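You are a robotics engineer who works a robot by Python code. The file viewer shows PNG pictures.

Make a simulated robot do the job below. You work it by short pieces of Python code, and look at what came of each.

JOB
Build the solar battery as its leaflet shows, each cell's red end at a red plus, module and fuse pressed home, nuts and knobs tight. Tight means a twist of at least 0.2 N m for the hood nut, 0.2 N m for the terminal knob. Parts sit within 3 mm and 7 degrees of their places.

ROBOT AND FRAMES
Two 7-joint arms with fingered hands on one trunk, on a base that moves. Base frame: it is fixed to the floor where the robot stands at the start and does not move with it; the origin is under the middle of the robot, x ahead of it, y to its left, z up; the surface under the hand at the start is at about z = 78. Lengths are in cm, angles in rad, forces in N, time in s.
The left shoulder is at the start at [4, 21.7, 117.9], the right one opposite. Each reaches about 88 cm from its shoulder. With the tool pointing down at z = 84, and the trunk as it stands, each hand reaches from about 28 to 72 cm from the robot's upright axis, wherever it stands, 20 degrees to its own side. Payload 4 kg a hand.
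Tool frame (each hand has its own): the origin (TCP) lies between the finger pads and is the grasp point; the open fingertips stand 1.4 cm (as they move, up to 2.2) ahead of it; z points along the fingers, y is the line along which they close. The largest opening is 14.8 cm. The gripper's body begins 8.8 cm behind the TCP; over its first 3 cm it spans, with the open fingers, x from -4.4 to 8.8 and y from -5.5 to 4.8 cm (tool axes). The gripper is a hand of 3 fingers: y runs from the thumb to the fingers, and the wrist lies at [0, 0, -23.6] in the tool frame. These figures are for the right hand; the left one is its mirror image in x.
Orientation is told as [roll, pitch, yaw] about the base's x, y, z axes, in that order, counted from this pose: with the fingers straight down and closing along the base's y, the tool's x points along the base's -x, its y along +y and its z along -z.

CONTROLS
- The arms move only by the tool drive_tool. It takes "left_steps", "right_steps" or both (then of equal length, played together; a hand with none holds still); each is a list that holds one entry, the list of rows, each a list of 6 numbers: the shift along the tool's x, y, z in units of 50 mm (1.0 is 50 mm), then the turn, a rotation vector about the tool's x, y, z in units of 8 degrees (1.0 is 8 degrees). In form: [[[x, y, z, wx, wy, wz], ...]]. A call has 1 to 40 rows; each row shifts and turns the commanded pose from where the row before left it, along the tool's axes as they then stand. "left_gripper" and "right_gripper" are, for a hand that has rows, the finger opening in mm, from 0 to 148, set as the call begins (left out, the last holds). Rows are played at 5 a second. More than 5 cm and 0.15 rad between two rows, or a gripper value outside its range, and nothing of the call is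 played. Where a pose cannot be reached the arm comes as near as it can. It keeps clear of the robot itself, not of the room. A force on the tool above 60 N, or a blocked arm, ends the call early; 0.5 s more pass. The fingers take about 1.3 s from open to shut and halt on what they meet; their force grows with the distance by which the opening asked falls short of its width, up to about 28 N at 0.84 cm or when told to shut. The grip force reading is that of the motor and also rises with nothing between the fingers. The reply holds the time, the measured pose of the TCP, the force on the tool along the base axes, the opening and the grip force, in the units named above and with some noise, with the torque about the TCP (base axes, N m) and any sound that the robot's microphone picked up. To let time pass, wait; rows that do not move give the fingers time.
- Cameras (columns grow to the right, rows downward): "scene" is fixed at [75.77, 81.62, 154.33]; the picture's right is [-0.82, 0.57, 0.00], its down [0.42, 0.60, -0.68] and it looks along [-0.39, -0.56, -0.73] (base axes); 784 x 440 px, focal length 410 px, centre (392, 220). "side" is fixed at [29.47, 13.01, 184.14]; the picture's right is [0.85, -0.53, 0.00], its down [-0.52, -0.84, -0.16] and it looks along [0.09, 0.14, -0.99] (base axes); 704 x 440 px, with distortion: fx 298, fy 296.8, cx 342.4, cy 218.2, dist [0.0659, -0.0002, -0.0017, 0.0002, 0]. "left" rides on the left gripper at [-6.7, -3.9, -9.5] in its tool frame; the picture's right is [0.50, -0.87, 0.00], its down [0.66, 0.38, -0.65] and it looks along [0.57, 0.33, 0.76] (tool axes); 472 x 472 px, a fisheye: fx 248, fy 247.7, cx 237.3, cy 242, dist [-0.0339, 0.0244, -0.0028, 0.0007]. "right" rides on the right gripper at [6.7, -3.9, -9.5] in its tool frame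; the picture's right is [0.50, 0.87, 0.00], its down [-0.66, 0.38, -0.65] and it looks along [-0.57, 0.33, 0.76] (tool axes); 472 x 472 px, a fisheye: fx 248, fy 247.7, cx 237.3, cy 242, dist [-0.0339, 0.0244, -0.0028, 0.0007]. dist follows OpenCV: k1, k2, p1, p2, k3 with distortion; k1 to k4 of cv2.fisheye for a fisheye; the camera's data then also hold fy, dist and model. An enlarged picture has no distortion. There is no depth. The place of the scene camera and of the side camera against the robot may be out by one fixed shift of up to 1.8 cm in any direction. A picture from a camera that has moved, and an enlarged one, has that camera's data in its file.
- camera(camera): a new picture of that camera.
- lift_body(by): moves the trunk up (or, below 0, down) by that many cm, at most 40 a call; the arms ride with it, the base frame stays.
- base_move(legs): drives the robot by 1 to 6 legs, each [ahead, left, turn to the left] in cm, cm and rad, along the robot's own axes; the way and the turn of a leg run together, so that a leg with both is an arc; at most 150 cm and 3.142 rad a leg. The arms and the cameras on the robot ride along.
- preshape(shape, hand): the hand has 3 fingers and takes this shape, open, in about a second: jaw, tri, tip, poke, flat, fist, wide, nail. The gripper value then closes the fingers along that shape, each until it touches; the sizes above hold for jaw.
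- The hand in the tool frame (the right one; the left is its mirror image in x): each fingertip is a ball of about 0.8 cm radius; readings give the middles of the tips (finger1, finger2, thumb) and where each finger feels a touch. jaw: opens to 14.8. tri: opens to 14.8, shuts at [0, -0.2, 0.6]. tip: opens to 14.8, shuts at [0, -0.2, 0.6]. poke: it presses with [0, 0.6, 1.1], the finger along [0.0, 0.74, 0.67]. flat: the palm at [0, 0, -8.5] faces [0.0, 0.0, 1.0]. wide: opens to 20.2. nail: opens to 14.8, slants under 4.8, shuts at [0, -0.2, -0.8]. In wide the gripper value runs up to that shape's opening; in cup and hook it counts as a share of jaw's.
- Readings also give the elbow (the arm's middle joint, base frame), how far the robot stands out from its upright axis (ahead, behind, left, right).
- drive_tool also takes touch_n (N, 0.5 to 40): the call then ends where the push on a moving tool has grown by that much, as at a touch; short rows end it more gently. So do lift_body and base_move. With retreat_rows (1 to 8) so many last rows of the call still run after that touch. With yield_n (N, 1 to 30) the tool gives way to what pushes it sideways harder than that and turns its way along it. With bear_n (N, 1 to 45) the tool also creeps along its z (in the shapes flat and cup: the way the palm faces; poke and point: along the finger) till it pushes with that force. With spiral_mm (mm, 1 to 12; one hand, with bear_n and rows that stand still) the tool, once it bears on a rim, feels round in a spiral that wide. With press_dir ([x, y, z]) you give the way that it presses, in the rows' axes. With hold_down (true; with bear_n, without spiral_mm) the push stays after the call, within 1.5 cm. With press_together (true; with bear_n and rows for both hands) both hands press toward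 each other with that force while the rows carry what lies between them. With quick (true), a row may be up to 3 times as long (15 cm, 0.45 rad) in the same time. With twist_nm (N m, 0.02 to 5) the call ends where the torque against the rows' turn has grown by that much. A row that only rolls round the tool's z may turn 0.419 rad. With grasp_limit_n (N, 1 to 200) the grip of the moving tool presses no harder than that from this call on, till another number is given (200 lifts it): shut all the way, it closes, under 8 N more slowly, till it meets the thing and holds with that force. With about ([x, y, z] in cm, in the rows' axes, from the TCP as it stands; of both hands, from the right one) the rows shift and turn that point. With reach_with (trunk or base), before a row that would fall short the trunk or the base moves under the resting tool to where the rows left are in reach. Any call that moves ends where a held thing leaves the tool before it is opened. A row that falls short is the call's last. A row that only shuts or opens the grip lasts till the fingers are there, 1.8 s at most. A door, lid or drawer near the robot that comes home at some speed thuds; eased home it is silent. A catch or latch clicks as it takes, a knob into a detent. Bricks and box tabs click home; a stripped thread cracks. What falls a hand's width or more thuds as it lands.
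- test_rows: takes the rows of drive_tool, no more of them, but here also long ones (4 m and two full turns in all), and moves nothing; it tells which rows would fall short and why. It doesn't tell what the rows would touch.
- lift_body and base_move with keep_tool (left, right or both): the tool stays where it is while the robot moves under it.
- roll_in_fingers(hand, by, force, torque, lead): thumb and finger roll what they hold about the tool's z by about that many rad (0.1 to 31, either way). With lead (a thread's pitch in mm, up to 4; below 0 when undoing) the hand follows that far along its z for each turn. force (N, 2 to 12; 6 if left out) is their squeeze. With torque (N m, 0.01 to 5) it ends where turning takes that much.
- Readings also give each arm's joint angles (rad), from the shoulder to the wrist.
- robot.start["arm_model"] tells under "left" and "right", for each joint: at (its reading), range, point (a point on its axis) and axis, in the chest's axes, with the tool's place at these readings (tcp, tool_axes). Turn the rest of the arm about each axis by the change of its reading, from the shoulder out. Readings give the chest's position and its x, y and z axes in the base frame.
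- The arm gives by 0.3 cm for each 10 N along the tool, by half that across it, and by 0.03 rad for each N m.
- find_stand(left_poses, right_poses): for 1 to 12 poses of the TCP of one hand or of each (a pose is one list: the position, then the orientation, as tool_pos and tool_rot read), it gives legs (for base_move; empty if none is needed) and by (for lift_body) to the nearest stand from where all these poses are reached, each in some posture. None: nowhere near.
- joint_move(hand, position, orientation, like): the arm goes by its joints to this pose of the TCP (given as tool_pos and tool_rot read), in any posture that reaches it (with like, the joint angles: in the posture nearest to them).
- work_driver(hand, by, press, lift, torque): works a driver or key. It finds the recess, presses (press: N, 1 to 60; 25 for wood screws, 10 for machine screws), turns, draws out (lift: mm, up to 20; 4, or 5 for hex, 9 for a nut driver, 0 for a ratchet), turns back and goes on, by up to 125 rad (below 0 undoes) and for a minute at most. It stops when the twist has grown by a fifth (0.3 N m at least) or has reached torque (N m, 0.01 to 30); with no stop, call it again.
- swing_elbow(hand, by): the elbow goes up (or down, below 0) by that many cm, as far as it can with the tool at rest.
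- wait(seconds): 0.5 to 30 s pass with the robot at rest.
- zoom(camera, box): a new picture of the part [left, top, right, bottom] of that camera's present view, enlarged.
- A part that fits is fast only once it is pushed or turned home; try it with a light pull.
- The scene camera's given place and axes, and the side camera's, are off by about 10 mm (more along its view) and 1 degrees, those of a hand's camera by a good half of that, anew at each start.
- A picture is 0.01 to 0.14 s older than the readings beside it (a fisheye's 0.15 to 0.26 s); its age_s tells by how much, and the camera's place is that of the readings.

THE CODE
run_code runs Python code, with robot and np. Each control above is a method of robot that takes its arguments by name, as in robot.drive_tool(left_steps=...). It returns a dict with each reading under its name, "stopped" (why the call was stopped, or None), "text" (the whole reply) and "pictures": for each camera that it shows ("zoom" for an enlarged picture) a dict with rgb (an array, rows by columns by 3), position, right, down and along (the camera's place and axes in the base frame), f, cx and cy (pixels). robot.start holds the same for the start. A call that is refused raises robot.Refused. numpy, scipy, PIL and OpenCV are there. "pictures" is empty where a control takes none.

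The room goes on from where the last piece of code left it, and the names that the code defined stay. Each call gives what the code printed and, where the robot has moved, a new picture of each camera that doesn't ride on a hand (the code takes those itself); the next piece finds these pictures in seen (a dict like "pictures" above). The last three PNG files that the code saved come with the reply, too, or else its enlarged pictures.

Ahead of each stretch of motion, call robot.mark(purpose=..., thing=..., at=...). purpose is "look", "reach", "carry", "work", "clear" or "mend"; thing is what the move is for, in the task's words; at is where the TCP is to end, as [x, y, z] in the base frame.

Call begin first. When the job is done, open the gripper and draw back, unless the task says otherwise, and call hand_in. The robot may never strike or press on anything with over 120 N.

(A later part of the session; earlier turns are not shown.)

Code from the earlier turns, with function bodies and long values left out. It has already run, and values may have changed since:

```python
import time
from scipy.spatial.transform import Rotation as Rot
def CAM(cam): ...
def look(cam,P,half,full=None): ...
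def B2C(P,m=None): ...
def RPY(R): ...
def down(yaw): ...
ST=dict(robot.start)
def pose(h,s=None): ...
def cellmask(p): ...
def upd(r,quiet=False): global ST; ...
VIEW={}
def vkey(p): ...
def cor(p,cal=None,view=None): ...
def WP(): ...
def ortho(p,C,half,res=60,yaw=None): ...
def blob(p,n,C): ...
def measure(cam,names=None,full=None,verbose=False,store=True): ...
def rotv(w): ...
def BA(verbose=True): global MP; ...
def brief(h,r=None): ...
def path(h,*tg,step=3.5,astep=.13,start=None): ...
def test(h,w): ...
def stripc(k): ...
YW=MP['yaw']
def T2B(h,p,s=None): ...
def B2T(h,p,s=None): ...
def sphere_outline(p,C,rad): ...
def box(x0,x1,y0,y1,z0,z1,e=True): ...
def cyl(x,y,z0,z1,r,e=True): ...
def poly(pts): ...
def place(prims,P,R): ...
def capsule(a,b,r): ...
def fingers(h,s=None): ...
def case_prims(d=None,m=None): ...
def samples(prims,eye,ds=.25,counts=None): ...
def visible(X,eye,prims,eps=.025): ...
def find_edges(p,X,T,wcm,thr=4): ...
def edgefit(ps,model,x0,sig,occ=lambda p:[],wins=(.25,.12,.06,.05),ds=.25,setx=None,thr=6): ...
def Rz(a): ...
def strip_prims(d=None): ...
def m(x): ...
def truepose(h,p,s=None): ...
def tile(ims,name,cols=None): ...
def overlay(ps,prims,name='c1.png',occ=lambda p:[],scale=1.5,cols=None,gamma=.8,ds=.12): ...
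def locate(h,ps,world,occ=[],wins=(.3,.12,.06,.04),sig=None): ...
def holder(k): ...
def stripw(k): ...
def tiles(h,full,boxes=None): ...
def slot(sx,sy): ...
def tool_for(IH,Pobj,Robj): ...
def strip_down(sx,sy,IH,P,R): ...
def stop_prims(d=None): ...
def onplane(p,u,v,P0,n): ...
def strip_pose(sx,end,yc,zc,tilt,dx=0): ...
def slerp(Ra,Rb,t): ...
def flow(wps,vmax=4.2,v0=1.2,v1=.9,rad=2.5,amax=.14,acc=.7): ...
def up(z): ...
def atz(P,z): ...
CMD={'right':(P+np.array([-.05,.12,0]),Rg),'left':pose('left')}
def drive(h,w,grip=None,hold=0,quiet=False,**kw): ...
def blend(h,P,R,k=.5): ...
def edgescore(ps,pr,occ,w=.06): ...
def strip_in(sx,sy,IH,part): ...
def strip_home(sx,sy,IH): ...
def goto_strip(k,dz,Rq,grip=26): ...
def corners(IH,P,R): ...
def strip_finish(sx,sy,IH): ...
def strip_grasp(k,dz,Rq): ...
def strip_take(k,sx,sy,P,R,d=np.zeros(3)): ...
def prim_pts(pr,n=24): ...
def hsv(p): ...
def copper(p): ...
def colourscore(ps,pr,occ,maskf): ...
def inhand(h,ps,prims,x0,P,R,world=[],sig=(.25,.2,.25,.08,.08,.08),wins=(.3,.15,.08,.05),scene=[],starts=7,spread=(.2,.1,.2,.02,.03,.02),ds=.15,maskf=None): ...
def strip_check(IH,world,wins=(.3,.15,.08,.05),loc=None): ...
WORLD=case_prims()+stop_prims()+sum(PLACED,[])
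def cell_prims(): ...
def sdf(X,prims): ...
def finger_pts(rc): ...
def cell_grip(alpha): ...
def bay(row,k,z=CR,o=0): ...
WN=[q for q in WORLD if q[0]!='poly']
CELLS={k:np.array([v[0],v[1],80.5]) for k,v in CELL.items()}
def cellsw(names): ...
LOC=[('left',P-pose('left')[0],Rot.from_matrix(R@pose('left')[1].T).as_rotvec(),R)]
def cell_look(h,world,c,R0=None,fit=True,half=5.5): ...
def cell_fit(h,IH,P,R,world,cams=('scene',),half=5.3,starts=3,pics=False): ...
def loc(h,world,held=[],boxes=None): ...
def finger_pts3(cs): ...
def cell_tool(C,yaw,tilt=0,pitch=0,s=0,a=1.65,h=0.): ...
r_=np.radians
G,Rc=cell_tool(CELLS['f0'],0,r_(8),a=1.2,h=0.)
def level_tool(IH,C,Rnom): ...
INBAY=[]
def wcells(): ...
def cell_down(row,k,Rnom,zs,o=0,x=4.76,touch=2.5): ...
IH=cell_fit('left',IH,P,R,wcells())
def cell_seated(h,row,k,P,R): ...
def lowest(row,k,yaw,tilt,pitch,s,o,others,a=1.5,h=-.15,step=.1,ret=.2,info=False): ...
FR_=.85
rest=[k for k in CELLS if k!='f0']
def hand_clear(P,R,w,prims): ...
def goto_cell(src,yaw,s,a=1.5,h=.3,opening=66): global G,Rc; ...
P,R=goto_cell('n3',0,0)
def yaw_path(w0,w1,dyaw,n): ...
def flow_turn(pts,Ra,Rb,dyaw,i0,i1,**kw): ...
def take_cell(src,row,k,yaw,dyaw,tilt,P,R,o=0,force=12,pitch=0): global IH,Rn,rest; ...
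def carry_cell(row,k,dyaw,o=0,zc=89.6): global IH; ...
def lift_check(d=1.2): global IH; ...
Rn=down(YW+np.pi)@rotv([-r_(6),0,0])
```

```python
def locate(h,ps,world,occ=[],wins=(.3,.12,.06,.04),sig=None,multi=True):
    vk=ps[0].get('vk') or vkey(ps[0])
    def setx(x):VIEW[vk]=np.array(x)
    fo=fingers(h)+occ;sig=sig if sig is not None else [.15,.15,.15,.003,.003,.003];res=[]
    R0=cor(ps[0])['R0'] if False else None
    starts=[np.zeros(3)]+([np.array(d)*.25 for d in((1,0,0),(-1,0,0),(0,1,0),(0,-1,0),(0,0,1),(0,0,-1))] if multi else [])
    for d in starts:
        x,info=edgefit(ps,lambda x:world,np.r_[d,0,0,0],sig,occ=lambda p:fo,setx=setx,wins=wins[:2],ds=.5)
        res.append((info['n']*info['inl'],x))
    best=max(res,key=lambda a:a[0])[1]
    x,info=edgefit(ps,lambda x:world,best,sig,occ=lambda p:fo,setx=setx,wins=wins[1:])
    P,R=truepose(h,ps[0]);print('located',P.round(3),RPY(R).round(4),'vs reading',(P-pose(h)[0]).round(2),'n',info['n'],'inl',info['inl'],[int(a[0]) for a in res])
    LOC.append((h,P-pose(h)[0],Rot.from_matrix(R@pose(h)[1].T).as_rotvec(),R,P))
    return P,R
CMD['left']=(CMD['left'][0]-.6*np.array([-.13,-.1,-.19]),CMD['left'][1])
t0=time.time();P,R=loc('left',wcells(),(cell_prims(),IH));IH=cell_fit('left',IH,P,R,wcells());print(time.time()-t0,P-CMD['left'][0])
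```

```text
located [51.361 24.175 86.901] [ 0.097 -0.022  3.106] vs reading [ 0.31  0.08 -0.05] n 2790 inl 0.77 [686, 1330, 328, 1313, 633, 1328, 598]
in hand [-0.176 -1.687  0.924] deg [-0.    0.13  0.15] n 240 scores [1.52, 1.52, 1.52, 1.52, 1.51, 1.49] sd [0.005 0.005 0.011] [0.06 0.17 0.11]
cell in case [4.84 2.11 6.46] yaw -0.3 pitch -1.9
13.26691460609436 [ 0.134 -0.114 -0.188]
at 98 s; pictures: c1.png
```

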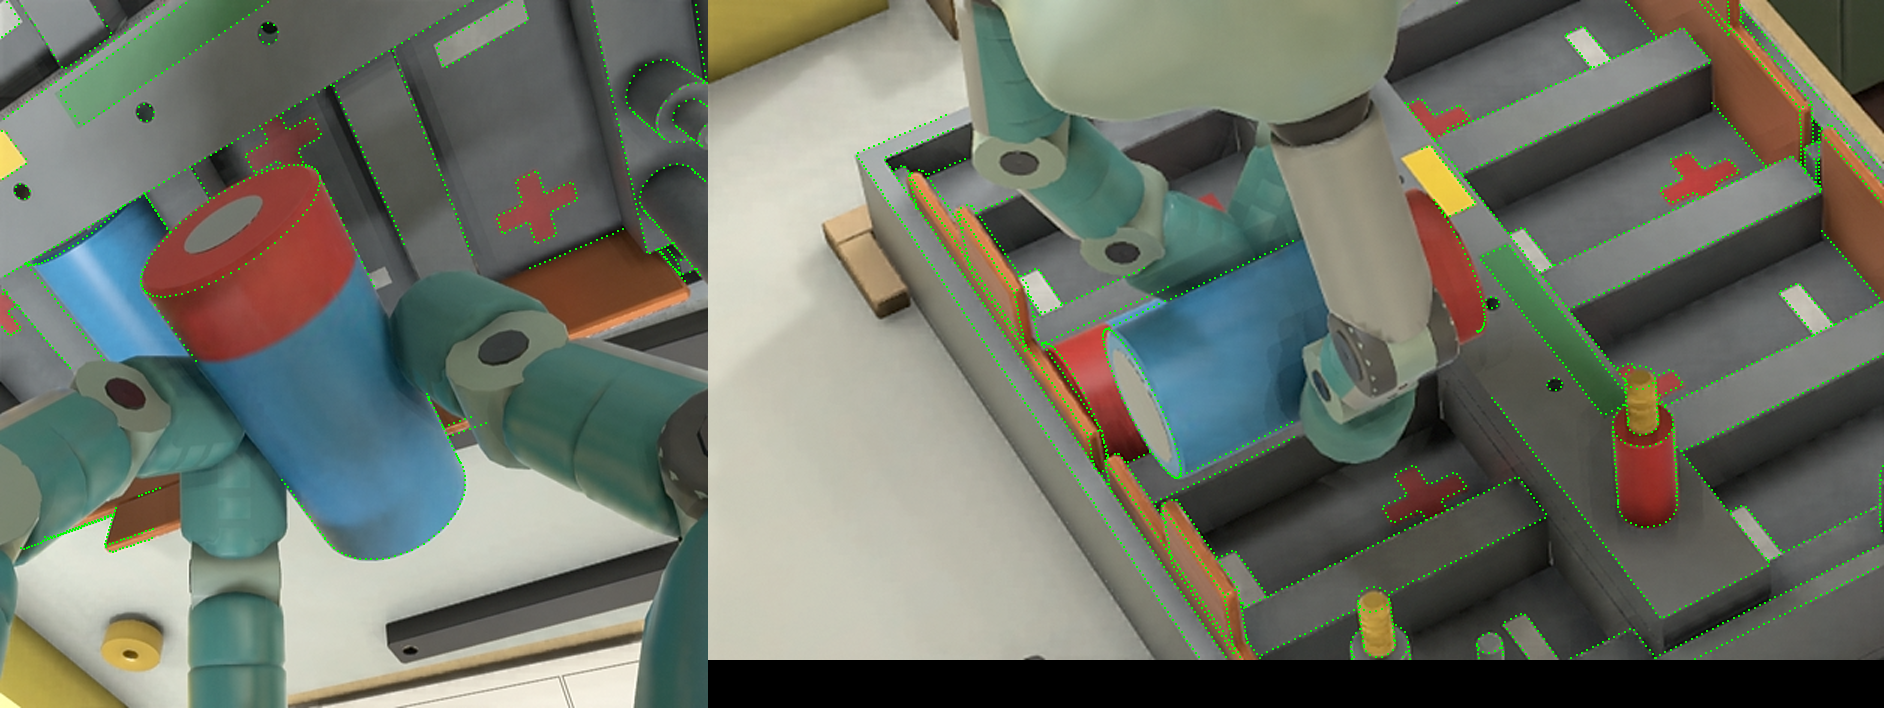

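```python
def put_cell(row,k,zend,o=0):
    global IH
    zs=[z for z in(5.6,4.9,4.3,3.7,3.2,2.8) if z>zend+.2]+[zend+.12,zend]
    cell_down(row,k,Rn,zs,o)
    P,R=loc('left',wcells(),(cell_prims(),IH));IH=cell_fit('left',IH,P,R,wcells());blend('left',P,R,.7)
    c=B2C(P+R@IH[0]);d=c-B2C(bay(row,k,zend,o));print('off',d.round(2))
    return abs(d[0])<.17 and abs(d[1])<.2 and d[2]<.45
def let_go(row,k):
    robot.mark(purpose='clear',thing='cell',at=list(map(float,CMD['left'][0]+up(5))))
    drive('left',[CMD['left']],grip=round(ST['left_opening']*10+4),hold=2)
    P,R=loc('left',wcells()+place(cell_prims(),bay(row,k),Rz(YW)));ih=cell_seated('left',row,k,P,R)
    c=B2C(P+R@ih[0])
    if c[2]<1.75:INBAY.append((row,k));print('SEATED')
blend('left',P,R,.7)
if put_cell('f',1,2.4):let_go('f',1)
```

```text
true - cmd [ 0.13 -0.11 -0.19] [ 0.003  0.    -0.003]
left t 100.4 pos [51.03, 24.31, 82.99] rot [0.11, 0.012, 3.116] F [0.8, 0.0, -0.6] T [0.01, -0.03, 0.0] open 3.18 grip 11.8 stopped None
    left_fingertips: [[-0.63, 0.43, 0.42], [0.46, 0.39, 0.43], [-0.03, -3.8, 0.59]]
    left_touch: [-, -, [-0.02, -3.22, 0.7]]
    left_joint angles: [1.225, 0.414, -1.41, 1.609, -2.416, 1.799, 2.15]
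    left joints allow a turn about the tool's z of: [5.411, -1.222]
    err [-0.23 -0.07  0.13] [-0.005 -0.     0.005] rows 8
located [51.328 24.618 82.918] [0.107 0.01  3.118] vs reading [ 0.3   0.31 -0.07] n 1910 inl 0.8 [287, 937, 249, 383, 304, 421, 293]
in hand [-0.139 -1.546  1.015] deg [ 0.    1.69 -0.1 ] n 180 scores [1.78, 1.76, 1.76, 1.75, 1.7, 1.61] sd [0.009 0.006 0.012] [0.06 0.21 0.13]
cell in case [4.85 2.39 2.38] yaw 0.7 pitch 1.6
true - cmd [0.07 0.24 0.06] [-0.003  0.001  0.007]
off [ 0.09  0.09 -0.02]
left t 101.9 pos [51.18, 24.74, 82.98] rot [0.103, 0.011, 3.121] F [-1.1, 9.2, 2.8] T [0.16, 0.01, 0.02] open 3.69 grip 0.0 stopped None
    left_mean force: [-0.58, 5.14, 1.63]
    left_fingertips: [[-2.3, 1.31, 0.61], [2.35, 1.32, 0.59], [0.01, -2.95, 0.76]]
    left_touch: [[-2.22, 0.56, 0.66], [2.53, 0.83, 0.73], [0.0, -2.41, 0.83]]
    left_joint angles: [1.229, 0.417, -1.415, 1.606, -2.417, 1.805, 2.149]
    left joints allow a turn about the tool's z of: [5.411, -1.222]
    err [-0.13  0.19  0.08] [ 0.004 -0.     0.005] rows 2
located [51.489 24.974 82.909] [0.1   0.012 3.119] vs reading [ 0.31  0.23 -0.07] n 2023 inl 0.78 [365, 981, 257, 410, 368, 532, 352]
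in hand [-0.349 -1.168  1.719] deg [-0.    3.05  1.22] n 80 scores [0.95, 0.95, 0.89, 0.89, 0.88, 0.87] sd [0.012 0.01  0.019] [0.06 0.34 0.21]
cell in case [4.8  2.31 1.72] yaw -0.9 pitch 3.2
SEATED
at 102 s; pictures: scene, side, c1.png
```

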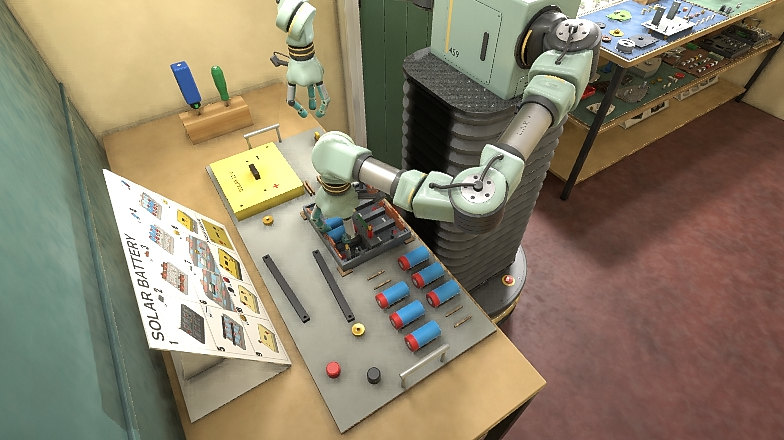

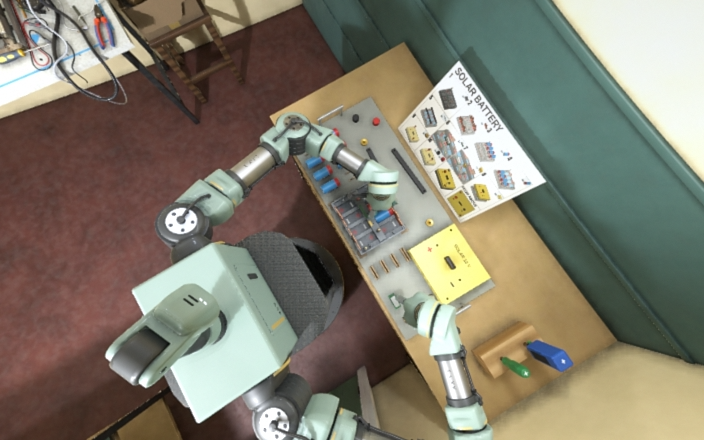

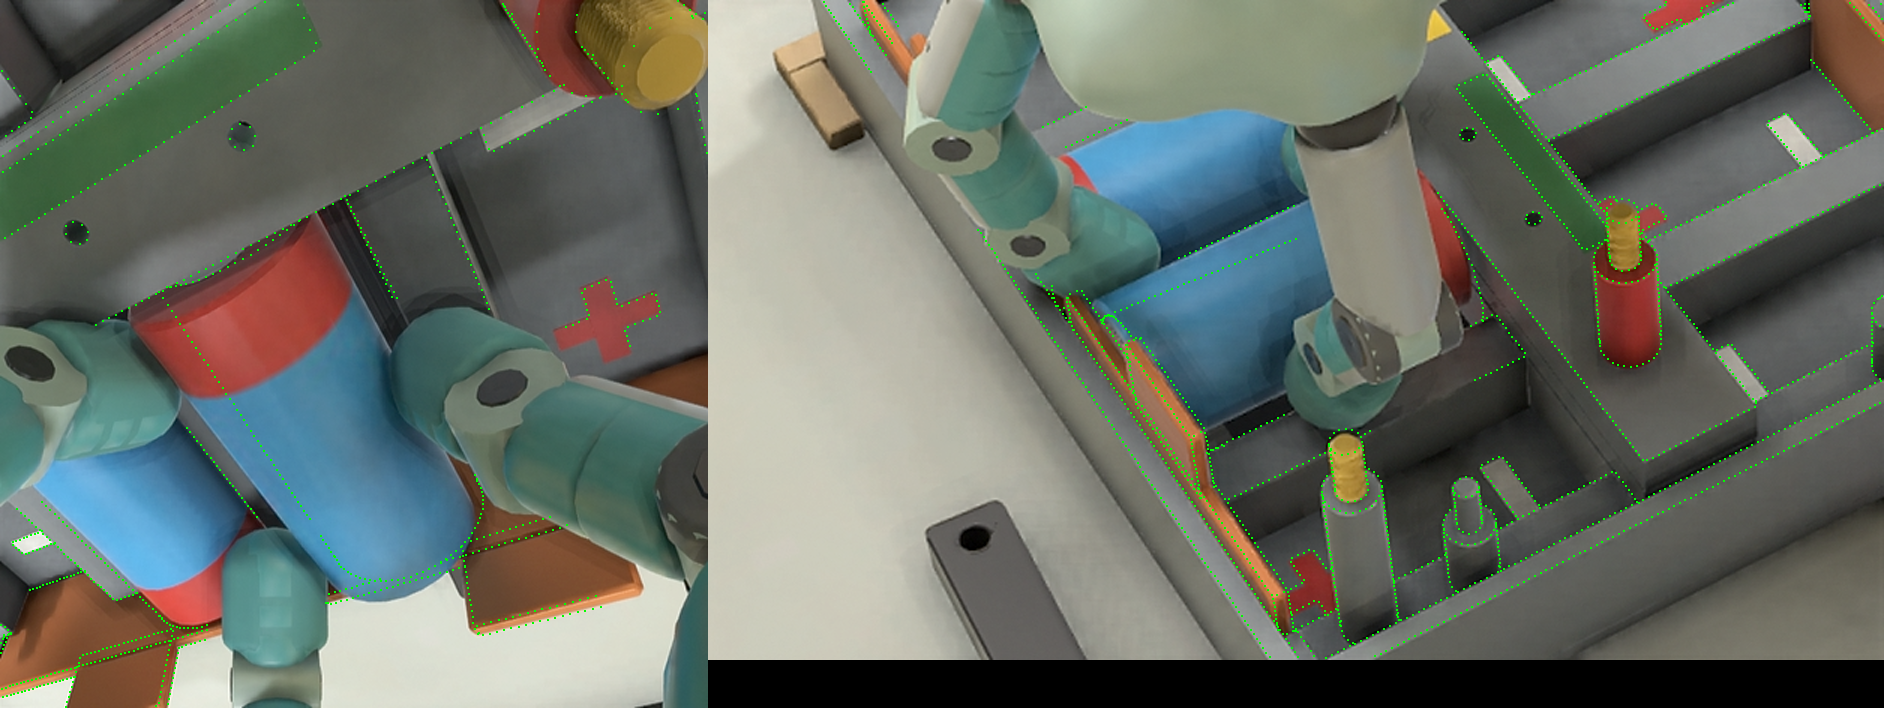

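```python
import inspect
print(ST['left_fingertips'],ST['left_opening'],ST['left_force'],ST['left_tool_pos'],ST['left_tool_rot'])
a=look('scene',bay('f',1,2.2),7);b=look('side',bay('f',1,2.2),7);c=CAM('left')
overlay([a,b,c],[],scale=1.0,cols=3)
print(a['rgb'].shape,b['rgb'].shape)
```

```text
[[-2.3, 1.31, 0.61], [2.35, 1.32, 0.59], [0.01, -2.95, 0.76]] 3.69 [-1.1, 9.2, 2.8] [51.18, 24.74, 82.98] [0.103, 0.011, 3.121]
(440, 784, 3) (442, 704, 3)
at 102 s; pictures: c1.png
```

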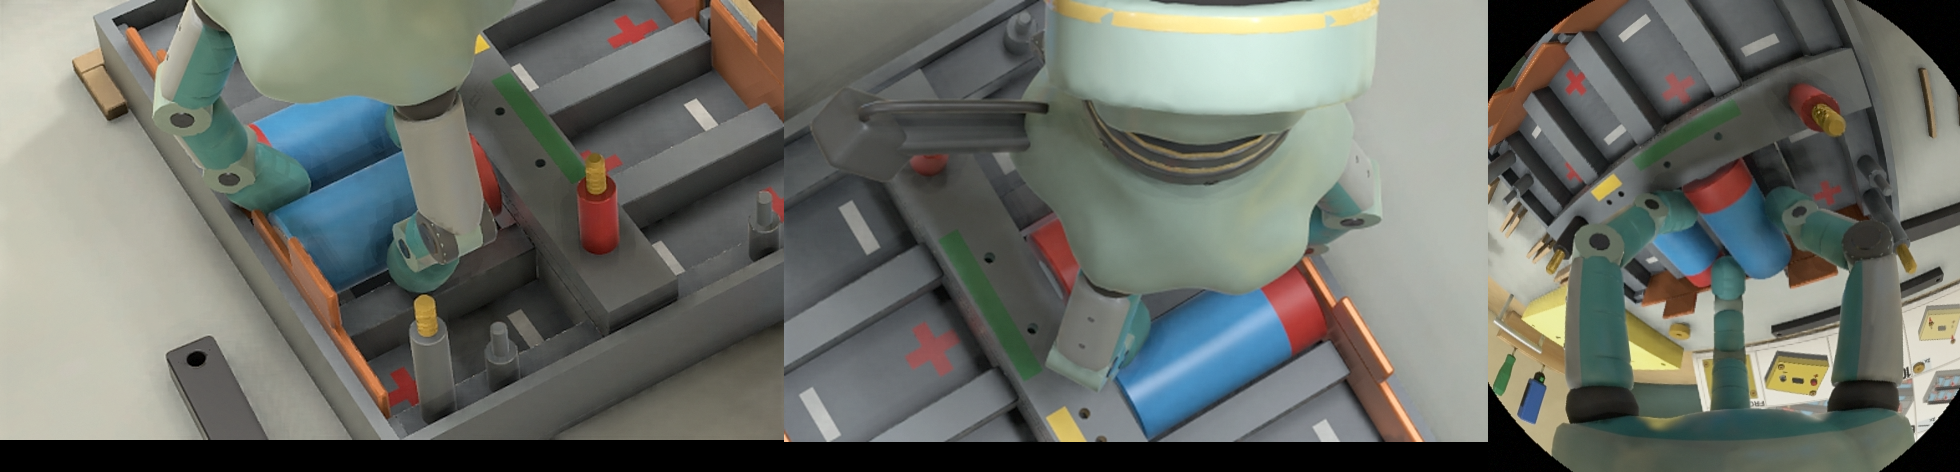

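```python
P,R=loc('left',WORLD+cellsw(rest)+place(cell_prims(),bay('f',2),Rz(YW)),None or [])
Lf=CAM('left');j=look('left',bay('f',1,2),5.3,Lf)
a=look('scene',bay('f',1,2.0),5);b=look('side',bay('f',1,2.0),5)
W0=WORLD+place(cell_prims(),bay('f',2),Rz(YW))
overlay([a,b,j],W0+place(cell_prims(),bay('f',1),Rz(YW)),occ=lambda p:fingers('left'),scale=1.25,cols=2)
for t in ST['left_fingertips']:print(B2C(P+R@np.array(t)).round(2))
print({k:v for k,v in ST.items() if 'touch' in k or 'finger' in k})
print(ST['text'])
```

```text
located [51.489 24.975 82.908] [0.1   0.012 3.119] vs reading [ 0.31  0.24 -0.07] n 2008 inl 0.79 [371, 976, 272, 401, 358, 521, 346]
[ 2.85 -0.05  3.05]
[ 7.5  -0.03  3.12]
[5.14 4.19 2.5 ]
{'left_finger_force': 0.0, 'left_fingertips': [[-2.3, 1.31, 0.61], [2.35, 1.32, 0.59], [0.01, -2.95, 0.76]], 'right_finger_force': 0.0, 'right_fingertips': [[1.76, 1.02, 0.6], [-1.87, 1.11, 0.64], [-0.08, -2.13, 0.67]], 'right_touch': [None, None, [-0.07, -0.39, 0.44]], 'left_touch': [[-2.22, 0.56, 0.66], [2.53, 0.83, 0.73], [0.0, -2.41, 0.83]]}
time_s: 101.9
left_tool_pos: [51.18, 24.74, 82.98]
left_tool_rot: [0.103, 0.011, 3.121]
left_force: [-1.1, 9.2, 2.8]
left_mean force: [-0.58, 5.14, 1.63]
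left_wrist_torque: [0.16, 0.01, 0.02]
left_opening: 3.69
left_finger_force: 0.0
left_shape: jaw
left_fingertips: [[-2.3, 1.31, 0.61], [2.35, 1.32, 0.59], [0.01, -2.95, 0.76]]
left_touch: [[-2.22, 0.56, 0.66], [2.53, 0.83, 0.73], [0.0, -2.41, 0.83]]
left_joint angles: [1.229, 0.417, -1.415, 1.606, -2.417, 1.805, 2.149]
left_elbow: [36.85, 51.87, 106.94]
right_tool_pos: [40.46, -6.68, 93.85]
right_tool_rot: [-0.002, -0.002, 1.54]
right_force: [0.3, 0.9, -0.8]
right_mean force: [-0.03, -0.14, 0.06]
right_wrist_torque: [0.02, 0.0, -0.05]
right_opening: 2.57
right_finger_force: 0.0
right_shape: tip
right_fingertips: [[1.76, 1.02, 0.6], [-1.87, 1.11, 0.64], [-0.08, -2.13, 0.67]]
right_joint angles: [1.747, 0.939, -1.815, 2.173, -2.07, 1.707, 0.726]
right_elbow: [27.98, -31.63, 121.5]
left joints allow a turn about the tool's z of: [5.411, -1.222]
trunk travel left (down, up): [-34.9, 15.7]
robot x, y, heading: [-0.12, 17.91, 0.001]
stands out: [57.3, 27.6, 40.6, 56.3]
chest position: [0.62, 17.94, 118.12]
chest axes: [[1.0, -0.0014, -0.0042], [0.0014, 1.0, -0.0006], [0.0042, 0.0006, 1.0]]
at 102 s; pictures: c1.png
```

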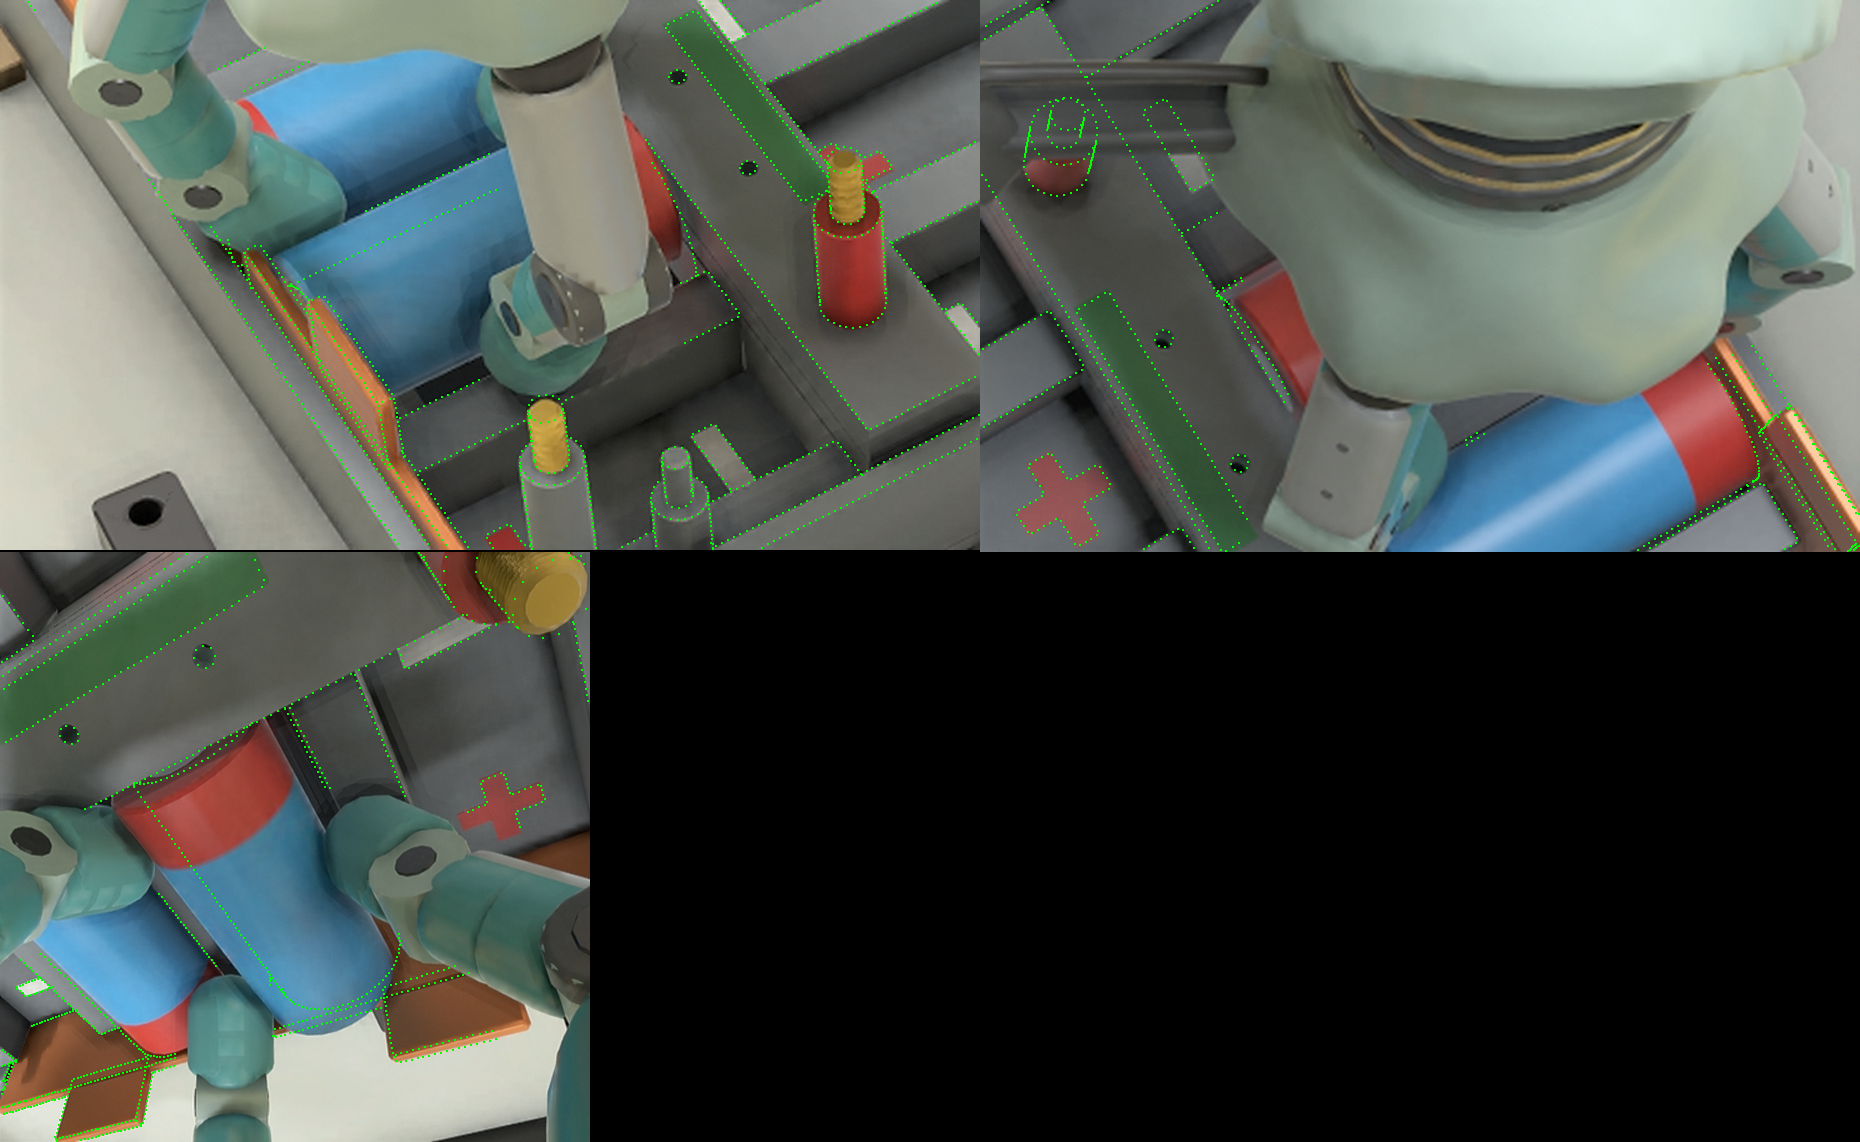

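```python
C,Q=CMD['left'];d=Rz(YW)@[-.35,.45,.1]
robot.mark(purpose='clear',thing='cell',at=list(map(float,C+d+up(1.6))))
drive('left',[(C,Q),(C+d,Q),(C+d+up(.1),Q),(C+d+up(.4),Q),(C+d+up(.9),Q),(C+d+up(1.6),Q)],grip=46,hold=1)
def show_bays(row,k,half=6.5):
    P,R=loc('left',wcells());Lf=CAM('left')
    j=look('left',bay(row,k,2),5.3,Lf);a=look('scene',bay(row,k,2.0),half);b=look('side',bay(row,k,2.0),half)
    overlay([a,b,j],wcells(),occ=lambda p:fingers('left'),scale=1.25,cols=2);return P,R
P,R=show_bays('f',1)
```

```text
left t 103.5 pos [50.75, 24.84, 84.56] rot [0.11, 0.011, 3.117] F [0.5, -0.4, 0.8] T [0.01, 0.0, -0.01] open 4.57 grip 0.2 stopped None
    left_fingertips: [[-2.64, 1.44, 0.62], [2.58, 1.49, 0.63], [-0.05, -3.1, 0.62]]
    left_joint angles: [1.251, 0.435, -1.405, 1.648, -2.402, 1.827, 2.154]
    left joints allow a turn about the tool's z of: [5.411, -1.222]
    err [-0.22 -0.17 -0.04] [-0.003 -0.     0.001] rows 6
located [51.043 25.073 84.397] [0.11  0.011 3.118] vs reading [ 0.29  0.23 -0.16] n 2393 inl 0.77 [544, 1150, 300, 407, 512, 721, 355]
at 104 s; pictures: scene, side, c1.png
```

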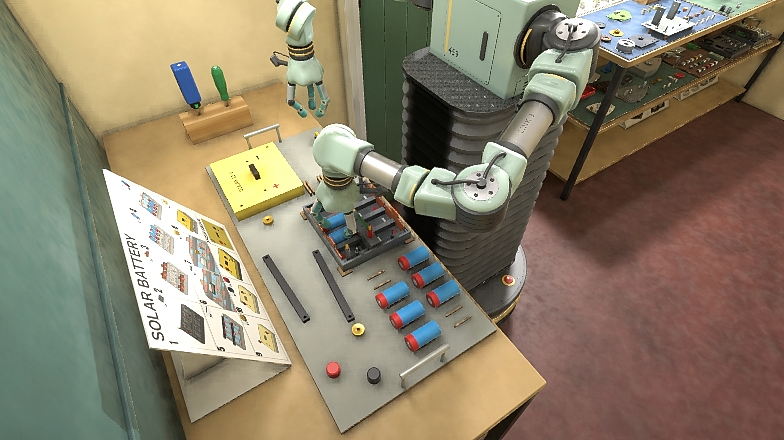

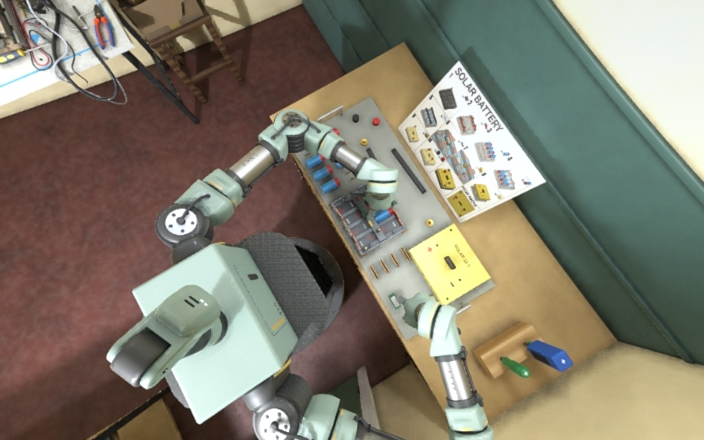

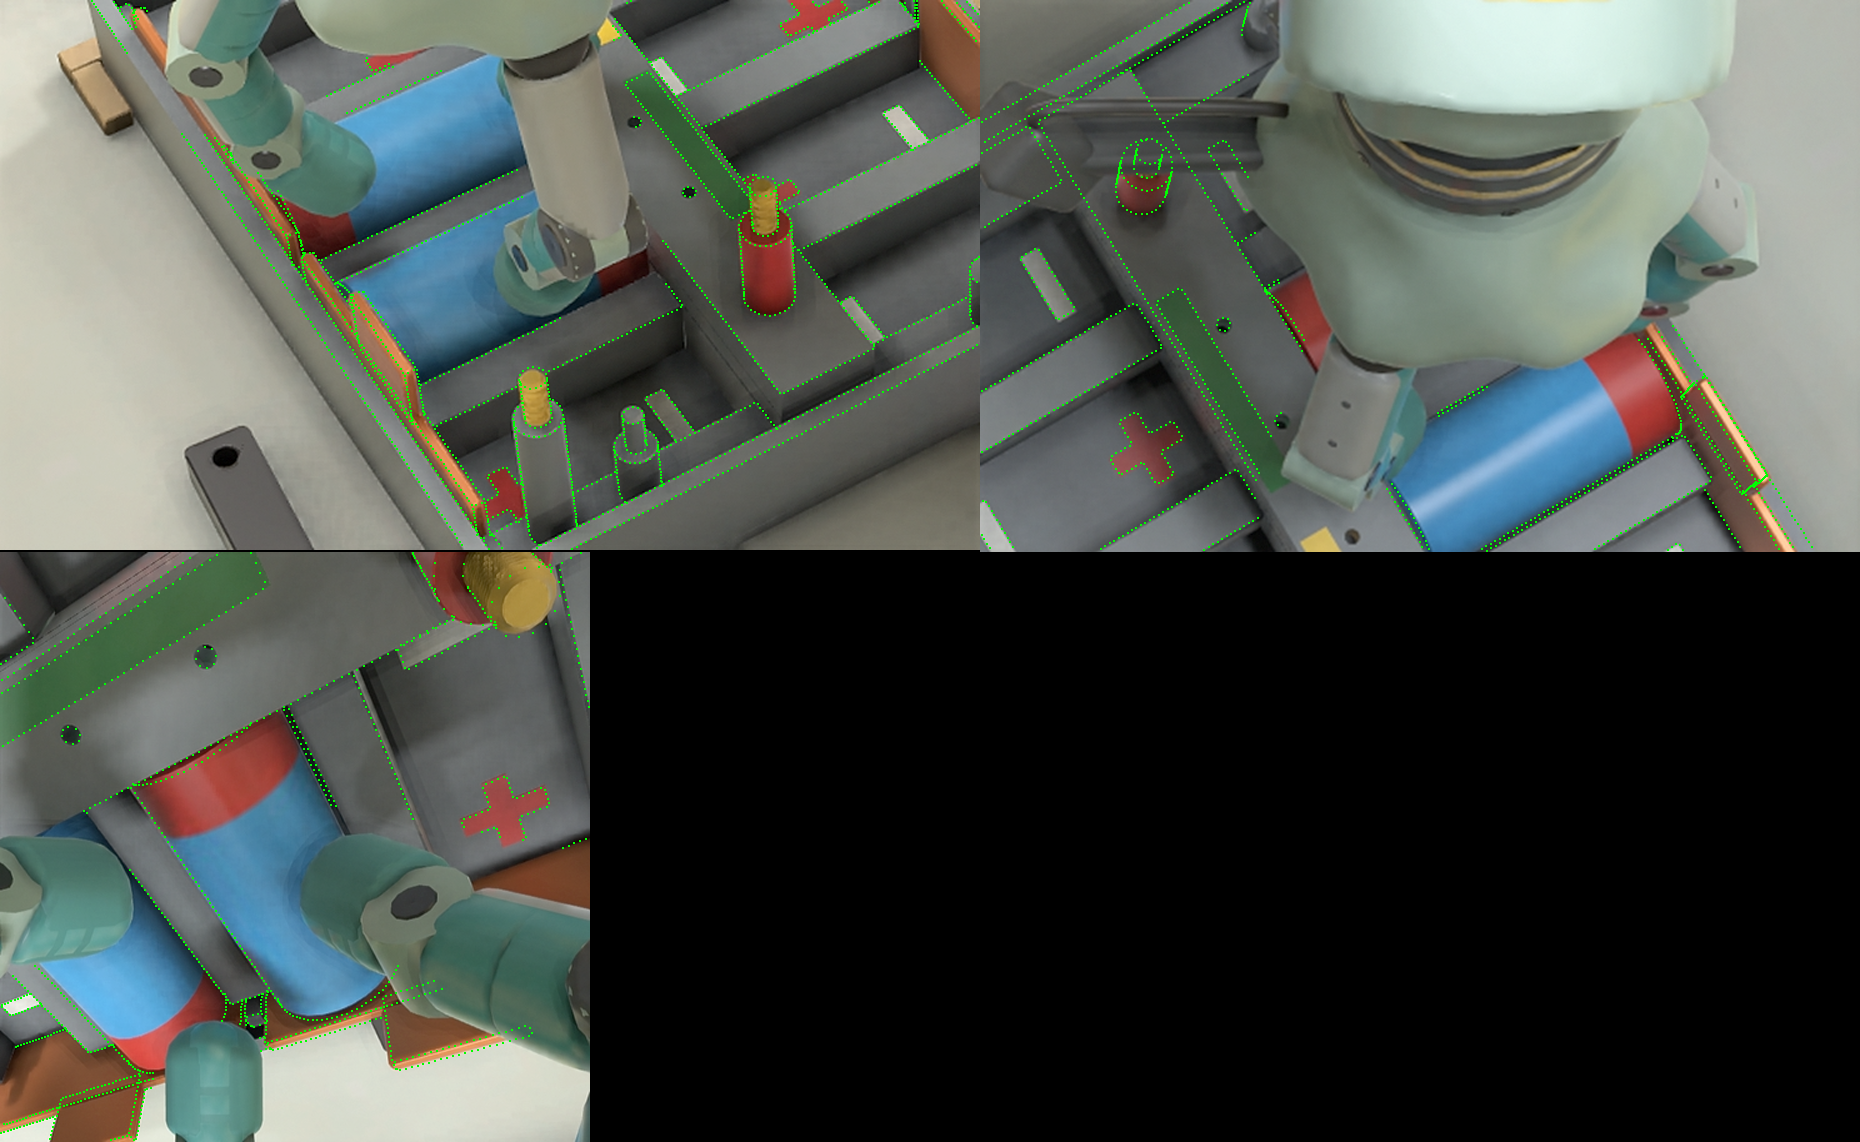

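```python
print(INBAY,rest);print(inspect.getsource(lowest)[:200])
for s in(0,-.6,-1.,-1.3,-1.6):
    for tilt in(-8,0,8,15):
        print(s,tilt,[[lowest('f',0,np.pi,r_(tilt),r_(p),s,o,[('f',1)],1.5,.2) for p in(-10,0,10,20)] for o in(0,-.4,-.8)])
```

```text
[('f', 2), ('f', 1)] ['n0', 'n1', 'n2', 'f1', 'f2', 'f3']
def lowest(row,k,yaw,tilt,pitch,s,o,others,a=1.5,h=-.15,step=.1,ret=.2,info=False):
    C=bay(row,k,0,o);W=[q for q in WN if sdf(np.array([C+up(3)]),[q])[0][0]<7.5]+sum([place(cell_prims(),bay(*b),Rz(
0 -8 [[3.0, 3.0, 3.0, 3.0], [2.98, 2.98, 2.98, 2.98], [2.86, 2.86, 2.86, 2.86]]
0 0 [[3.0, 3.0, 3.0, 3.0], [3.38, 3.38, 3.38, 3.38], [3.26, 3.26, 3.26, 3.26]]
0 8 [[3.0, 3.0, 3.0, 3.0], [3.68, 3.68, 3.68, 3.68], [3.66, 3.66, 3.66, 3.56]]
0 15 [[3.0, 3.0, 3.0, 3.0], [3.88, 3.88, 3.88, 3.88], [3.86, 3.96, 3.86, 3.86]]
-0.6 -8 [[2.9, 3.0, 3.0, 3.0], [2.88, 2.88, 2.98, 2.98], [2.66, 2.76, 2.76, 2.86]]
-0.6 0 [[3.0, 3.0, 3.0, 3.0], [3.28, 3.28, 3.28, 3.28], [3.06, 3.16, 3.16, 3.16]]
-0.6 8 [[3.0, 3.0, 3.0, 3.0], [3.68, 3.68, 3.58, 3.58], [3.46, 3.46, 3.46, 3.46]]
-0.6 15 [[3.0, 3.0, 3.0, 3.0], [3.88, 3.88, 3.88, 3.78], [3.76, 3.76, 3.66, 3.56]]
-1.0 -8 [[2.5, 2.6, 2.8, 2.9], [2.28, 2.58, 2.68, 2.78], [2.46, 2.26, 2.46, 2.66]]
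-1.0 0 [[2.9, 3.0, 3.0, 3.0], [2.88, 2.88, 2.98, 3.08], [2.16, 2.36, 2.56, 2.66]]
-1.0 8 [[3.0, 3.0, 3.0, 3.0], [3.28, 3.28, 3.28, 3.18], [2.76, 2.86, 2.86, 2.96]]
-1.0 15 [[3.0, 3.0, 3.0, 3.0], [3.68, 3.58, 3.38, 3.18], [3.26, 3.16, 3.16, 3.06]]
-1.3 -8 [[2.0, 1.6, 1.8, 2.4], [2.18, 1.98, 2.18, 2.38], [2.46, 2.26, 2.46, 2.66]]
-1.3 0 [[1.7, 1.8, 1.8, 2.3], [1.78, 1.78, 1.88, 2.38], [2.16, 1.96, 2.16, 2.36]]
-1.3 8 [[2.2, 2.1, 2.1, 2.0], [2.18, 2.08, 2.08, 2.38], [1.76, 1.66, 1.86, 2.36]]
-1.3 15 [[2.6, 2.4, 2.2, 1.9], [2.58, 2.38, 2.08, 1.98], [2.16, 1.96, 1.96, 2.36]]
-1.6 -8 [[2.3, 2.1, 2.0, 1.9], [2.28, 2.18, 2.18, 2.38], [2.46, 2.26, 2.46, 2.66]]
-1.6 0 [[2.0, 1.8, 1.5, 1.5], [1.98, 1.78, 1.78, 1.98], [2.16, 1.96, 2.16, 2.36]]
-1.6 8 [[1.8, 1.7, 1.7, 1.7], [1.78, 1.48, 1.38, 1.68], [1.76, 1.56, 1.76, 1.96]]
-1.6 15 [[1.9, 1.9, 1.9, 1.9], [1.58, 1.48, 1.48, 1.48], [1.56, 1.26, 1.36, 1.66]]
at 104 s; pictures: none, as the robot has not moved
```

```python
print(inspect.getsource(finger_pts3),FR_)
def rel_clear(row,k,yaw,tilt,pitch,s,o,z,others,op=4.2,a=1.6,h=.2,info=False):
    W=WN+sum([place(cell_prims(),bay(*b),Rz(YW)) for b in others],[])
    P,R=cell_tool(bay(row,k,z,o),yaw,tilt,pitch,s,a,h);rc=op/2+.8;e=(op-3.2)/2
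    out=[]
    for nm,T,Wx in(('held',[(.55,.45),(-.55,.45),(0,-a-2.2)],W),('asym',[(.55+.87*e*1.3,.45+.5*e*1.3),(-.55-.87*e*1.3,.45+.5*e*1.3),(0,-a-2.2-e)],W),('sym',[(.866*rc,rc/2),(-.866*rc,rc/2),(0,-rc)],W+place(cell_prims(),bay(row,k),Rz(YW)))):
        X=finger_pts3(T)@R.T+P;d,who=sdf(X,Wx);j=d.argmin();out.append(round(float(d[j]-FR_),2))
        if info:print(nm,out[-1],B2C(X[j]).round(1),B2C(Wx[who[j]][1]).round(1))
    return out
for s in(-1.45,-1.6):
  for tilt in(4,8,14):
    for o in(0,-.35):
        print(s,tilt,o,[rel_clear('f',0,np.pi,r_(tilt),r_(p),s,o,3.3,[('f',1)]) for p in(0,8,14,20)])
rel_clear('f',0,np.pi,r_(8),r_(12),-1.6,-.35,3.3,[('f',1)],info=True)
```

```text
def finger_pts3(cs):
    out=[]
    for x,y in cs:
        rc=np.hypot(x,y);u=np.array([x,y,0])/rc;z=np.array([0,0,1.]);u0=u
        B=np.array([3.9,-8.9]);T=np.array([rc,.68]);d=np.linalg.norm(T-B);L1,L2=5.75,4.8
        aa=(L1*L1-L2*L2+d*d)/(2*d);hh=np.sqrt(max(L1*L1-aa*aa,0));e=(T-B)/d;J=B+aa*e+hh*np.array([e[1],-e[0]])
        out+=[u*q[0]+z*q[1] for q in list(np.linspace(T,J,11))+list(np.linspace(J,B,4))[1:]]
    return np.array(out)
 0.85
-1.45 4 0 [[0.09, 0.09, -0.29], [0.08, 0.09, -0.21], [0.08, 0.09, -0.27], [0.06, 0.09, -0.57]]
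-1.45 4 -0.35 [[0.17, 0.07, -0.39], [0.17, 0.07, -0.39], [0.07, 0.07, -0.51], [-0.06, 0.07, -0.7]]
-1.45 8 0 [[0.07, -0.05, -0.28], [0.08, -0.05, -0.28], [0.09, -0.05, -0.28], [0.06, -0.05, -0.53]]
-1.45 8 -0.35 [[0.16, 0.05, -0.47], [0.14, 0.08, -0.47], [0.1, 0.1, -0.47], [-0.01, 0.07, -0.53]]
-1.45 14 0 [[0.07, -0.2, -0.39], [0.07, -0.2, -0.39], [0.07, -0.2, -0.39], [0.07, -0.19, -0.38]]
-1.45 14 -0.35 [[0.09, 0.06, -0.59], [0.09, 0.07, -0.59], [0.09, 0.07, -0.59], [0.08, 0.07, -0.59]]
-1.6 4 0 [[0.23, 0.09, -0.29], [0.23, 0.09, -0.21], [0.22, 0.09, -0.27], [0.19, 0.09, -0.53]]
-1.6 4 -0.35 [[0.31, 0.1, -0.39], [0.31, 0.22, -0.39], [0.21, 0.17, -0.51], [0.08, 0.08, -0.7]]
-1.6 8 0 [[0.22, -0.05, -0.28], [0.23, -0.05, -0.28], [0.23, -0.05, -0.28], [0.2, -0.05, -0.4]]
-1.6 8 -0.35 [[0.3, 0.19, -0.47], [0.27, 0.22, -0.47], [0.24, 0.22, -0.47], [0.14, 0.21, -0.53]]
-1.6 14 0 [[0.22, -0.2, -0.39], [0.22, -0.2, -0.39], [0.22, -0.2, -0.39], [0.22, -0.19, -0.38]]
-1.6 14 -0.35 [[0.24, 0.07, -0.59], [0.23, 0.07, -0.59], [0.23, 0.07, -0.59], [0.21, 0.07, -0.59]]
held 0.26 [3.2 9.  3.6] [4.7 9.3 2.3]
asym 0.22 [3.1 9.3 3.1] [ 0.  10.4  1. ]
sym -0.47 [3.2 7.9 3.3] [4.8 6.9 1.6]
at 104 s; pictures: none, as the robot has not moved
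```

```python
blend('left',P,R,.3)
def let_go(row,k,op=44,shift=(0,0,0)):
    C,Q=CMD['left'];d=Rz(YW)@np.array(shift,float)
    robot.mark(purpose='clear',thing='cell',at=list(map(float,C+d+up(1.7))))
    drive('left',[(C,Q),(C,Q),(C+d*.5+up(.15),Q),(C+d+up(.55),Q),(C+d+up(1.1),Q),(C+d+up(1.7),Q)],grip=op,hold=1)
    if (row,k) not in INBAY:INBAY.append((row,k))
    return show_bays(row,k)
P,R=goto_cell('n0',np.pi,-1.6,a=1.55,h=.25)
```

```text
true - cmd [ 0.07  0.07 -0.2 ] [-0.004  0.     0.002]
clear of others 0.09 of it 0.34
every row is in reach
left t 106.6 pos [39.07, 38.81, 81.57] rot [0.003, 0.002, 3.112] F [0.3, 0.4, 0.3] T [0.0, 0.02, 0.01] open 6.57 grip 0.0 stopped None
    left_fingertips: [[-3.59, 1.96, 0.61], [3.5, 1.99, 0.64], [-0.06, -4.15, 0.54]]
    left_joint angles: [1.148, 0.841, -1.48, 2.142, -2.52, 1.852, 2.25]
    left joints allow a turn about the tool's z of: [5.76, -1.047]
    err [-0.24 -0.13  0.14] [-0.003 -0.002 -0.001] rows 9
located [39.187 39.086 81.761] [-0.001 -0.001  3.114] vs reading [0.12 0.28 0.19] n 727 inl 0.78 [197, 318, 92, 129, 138, 166, 299]
true - cmd [-0.12  0.15  0.33] [0.001 0.001 0.   ]
cell in tool [ 1.729 -1.404  1.26 ] aim [ 1.6  -1.55  0.93]
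at 107 s; pictures: scene, side, c1.png
```

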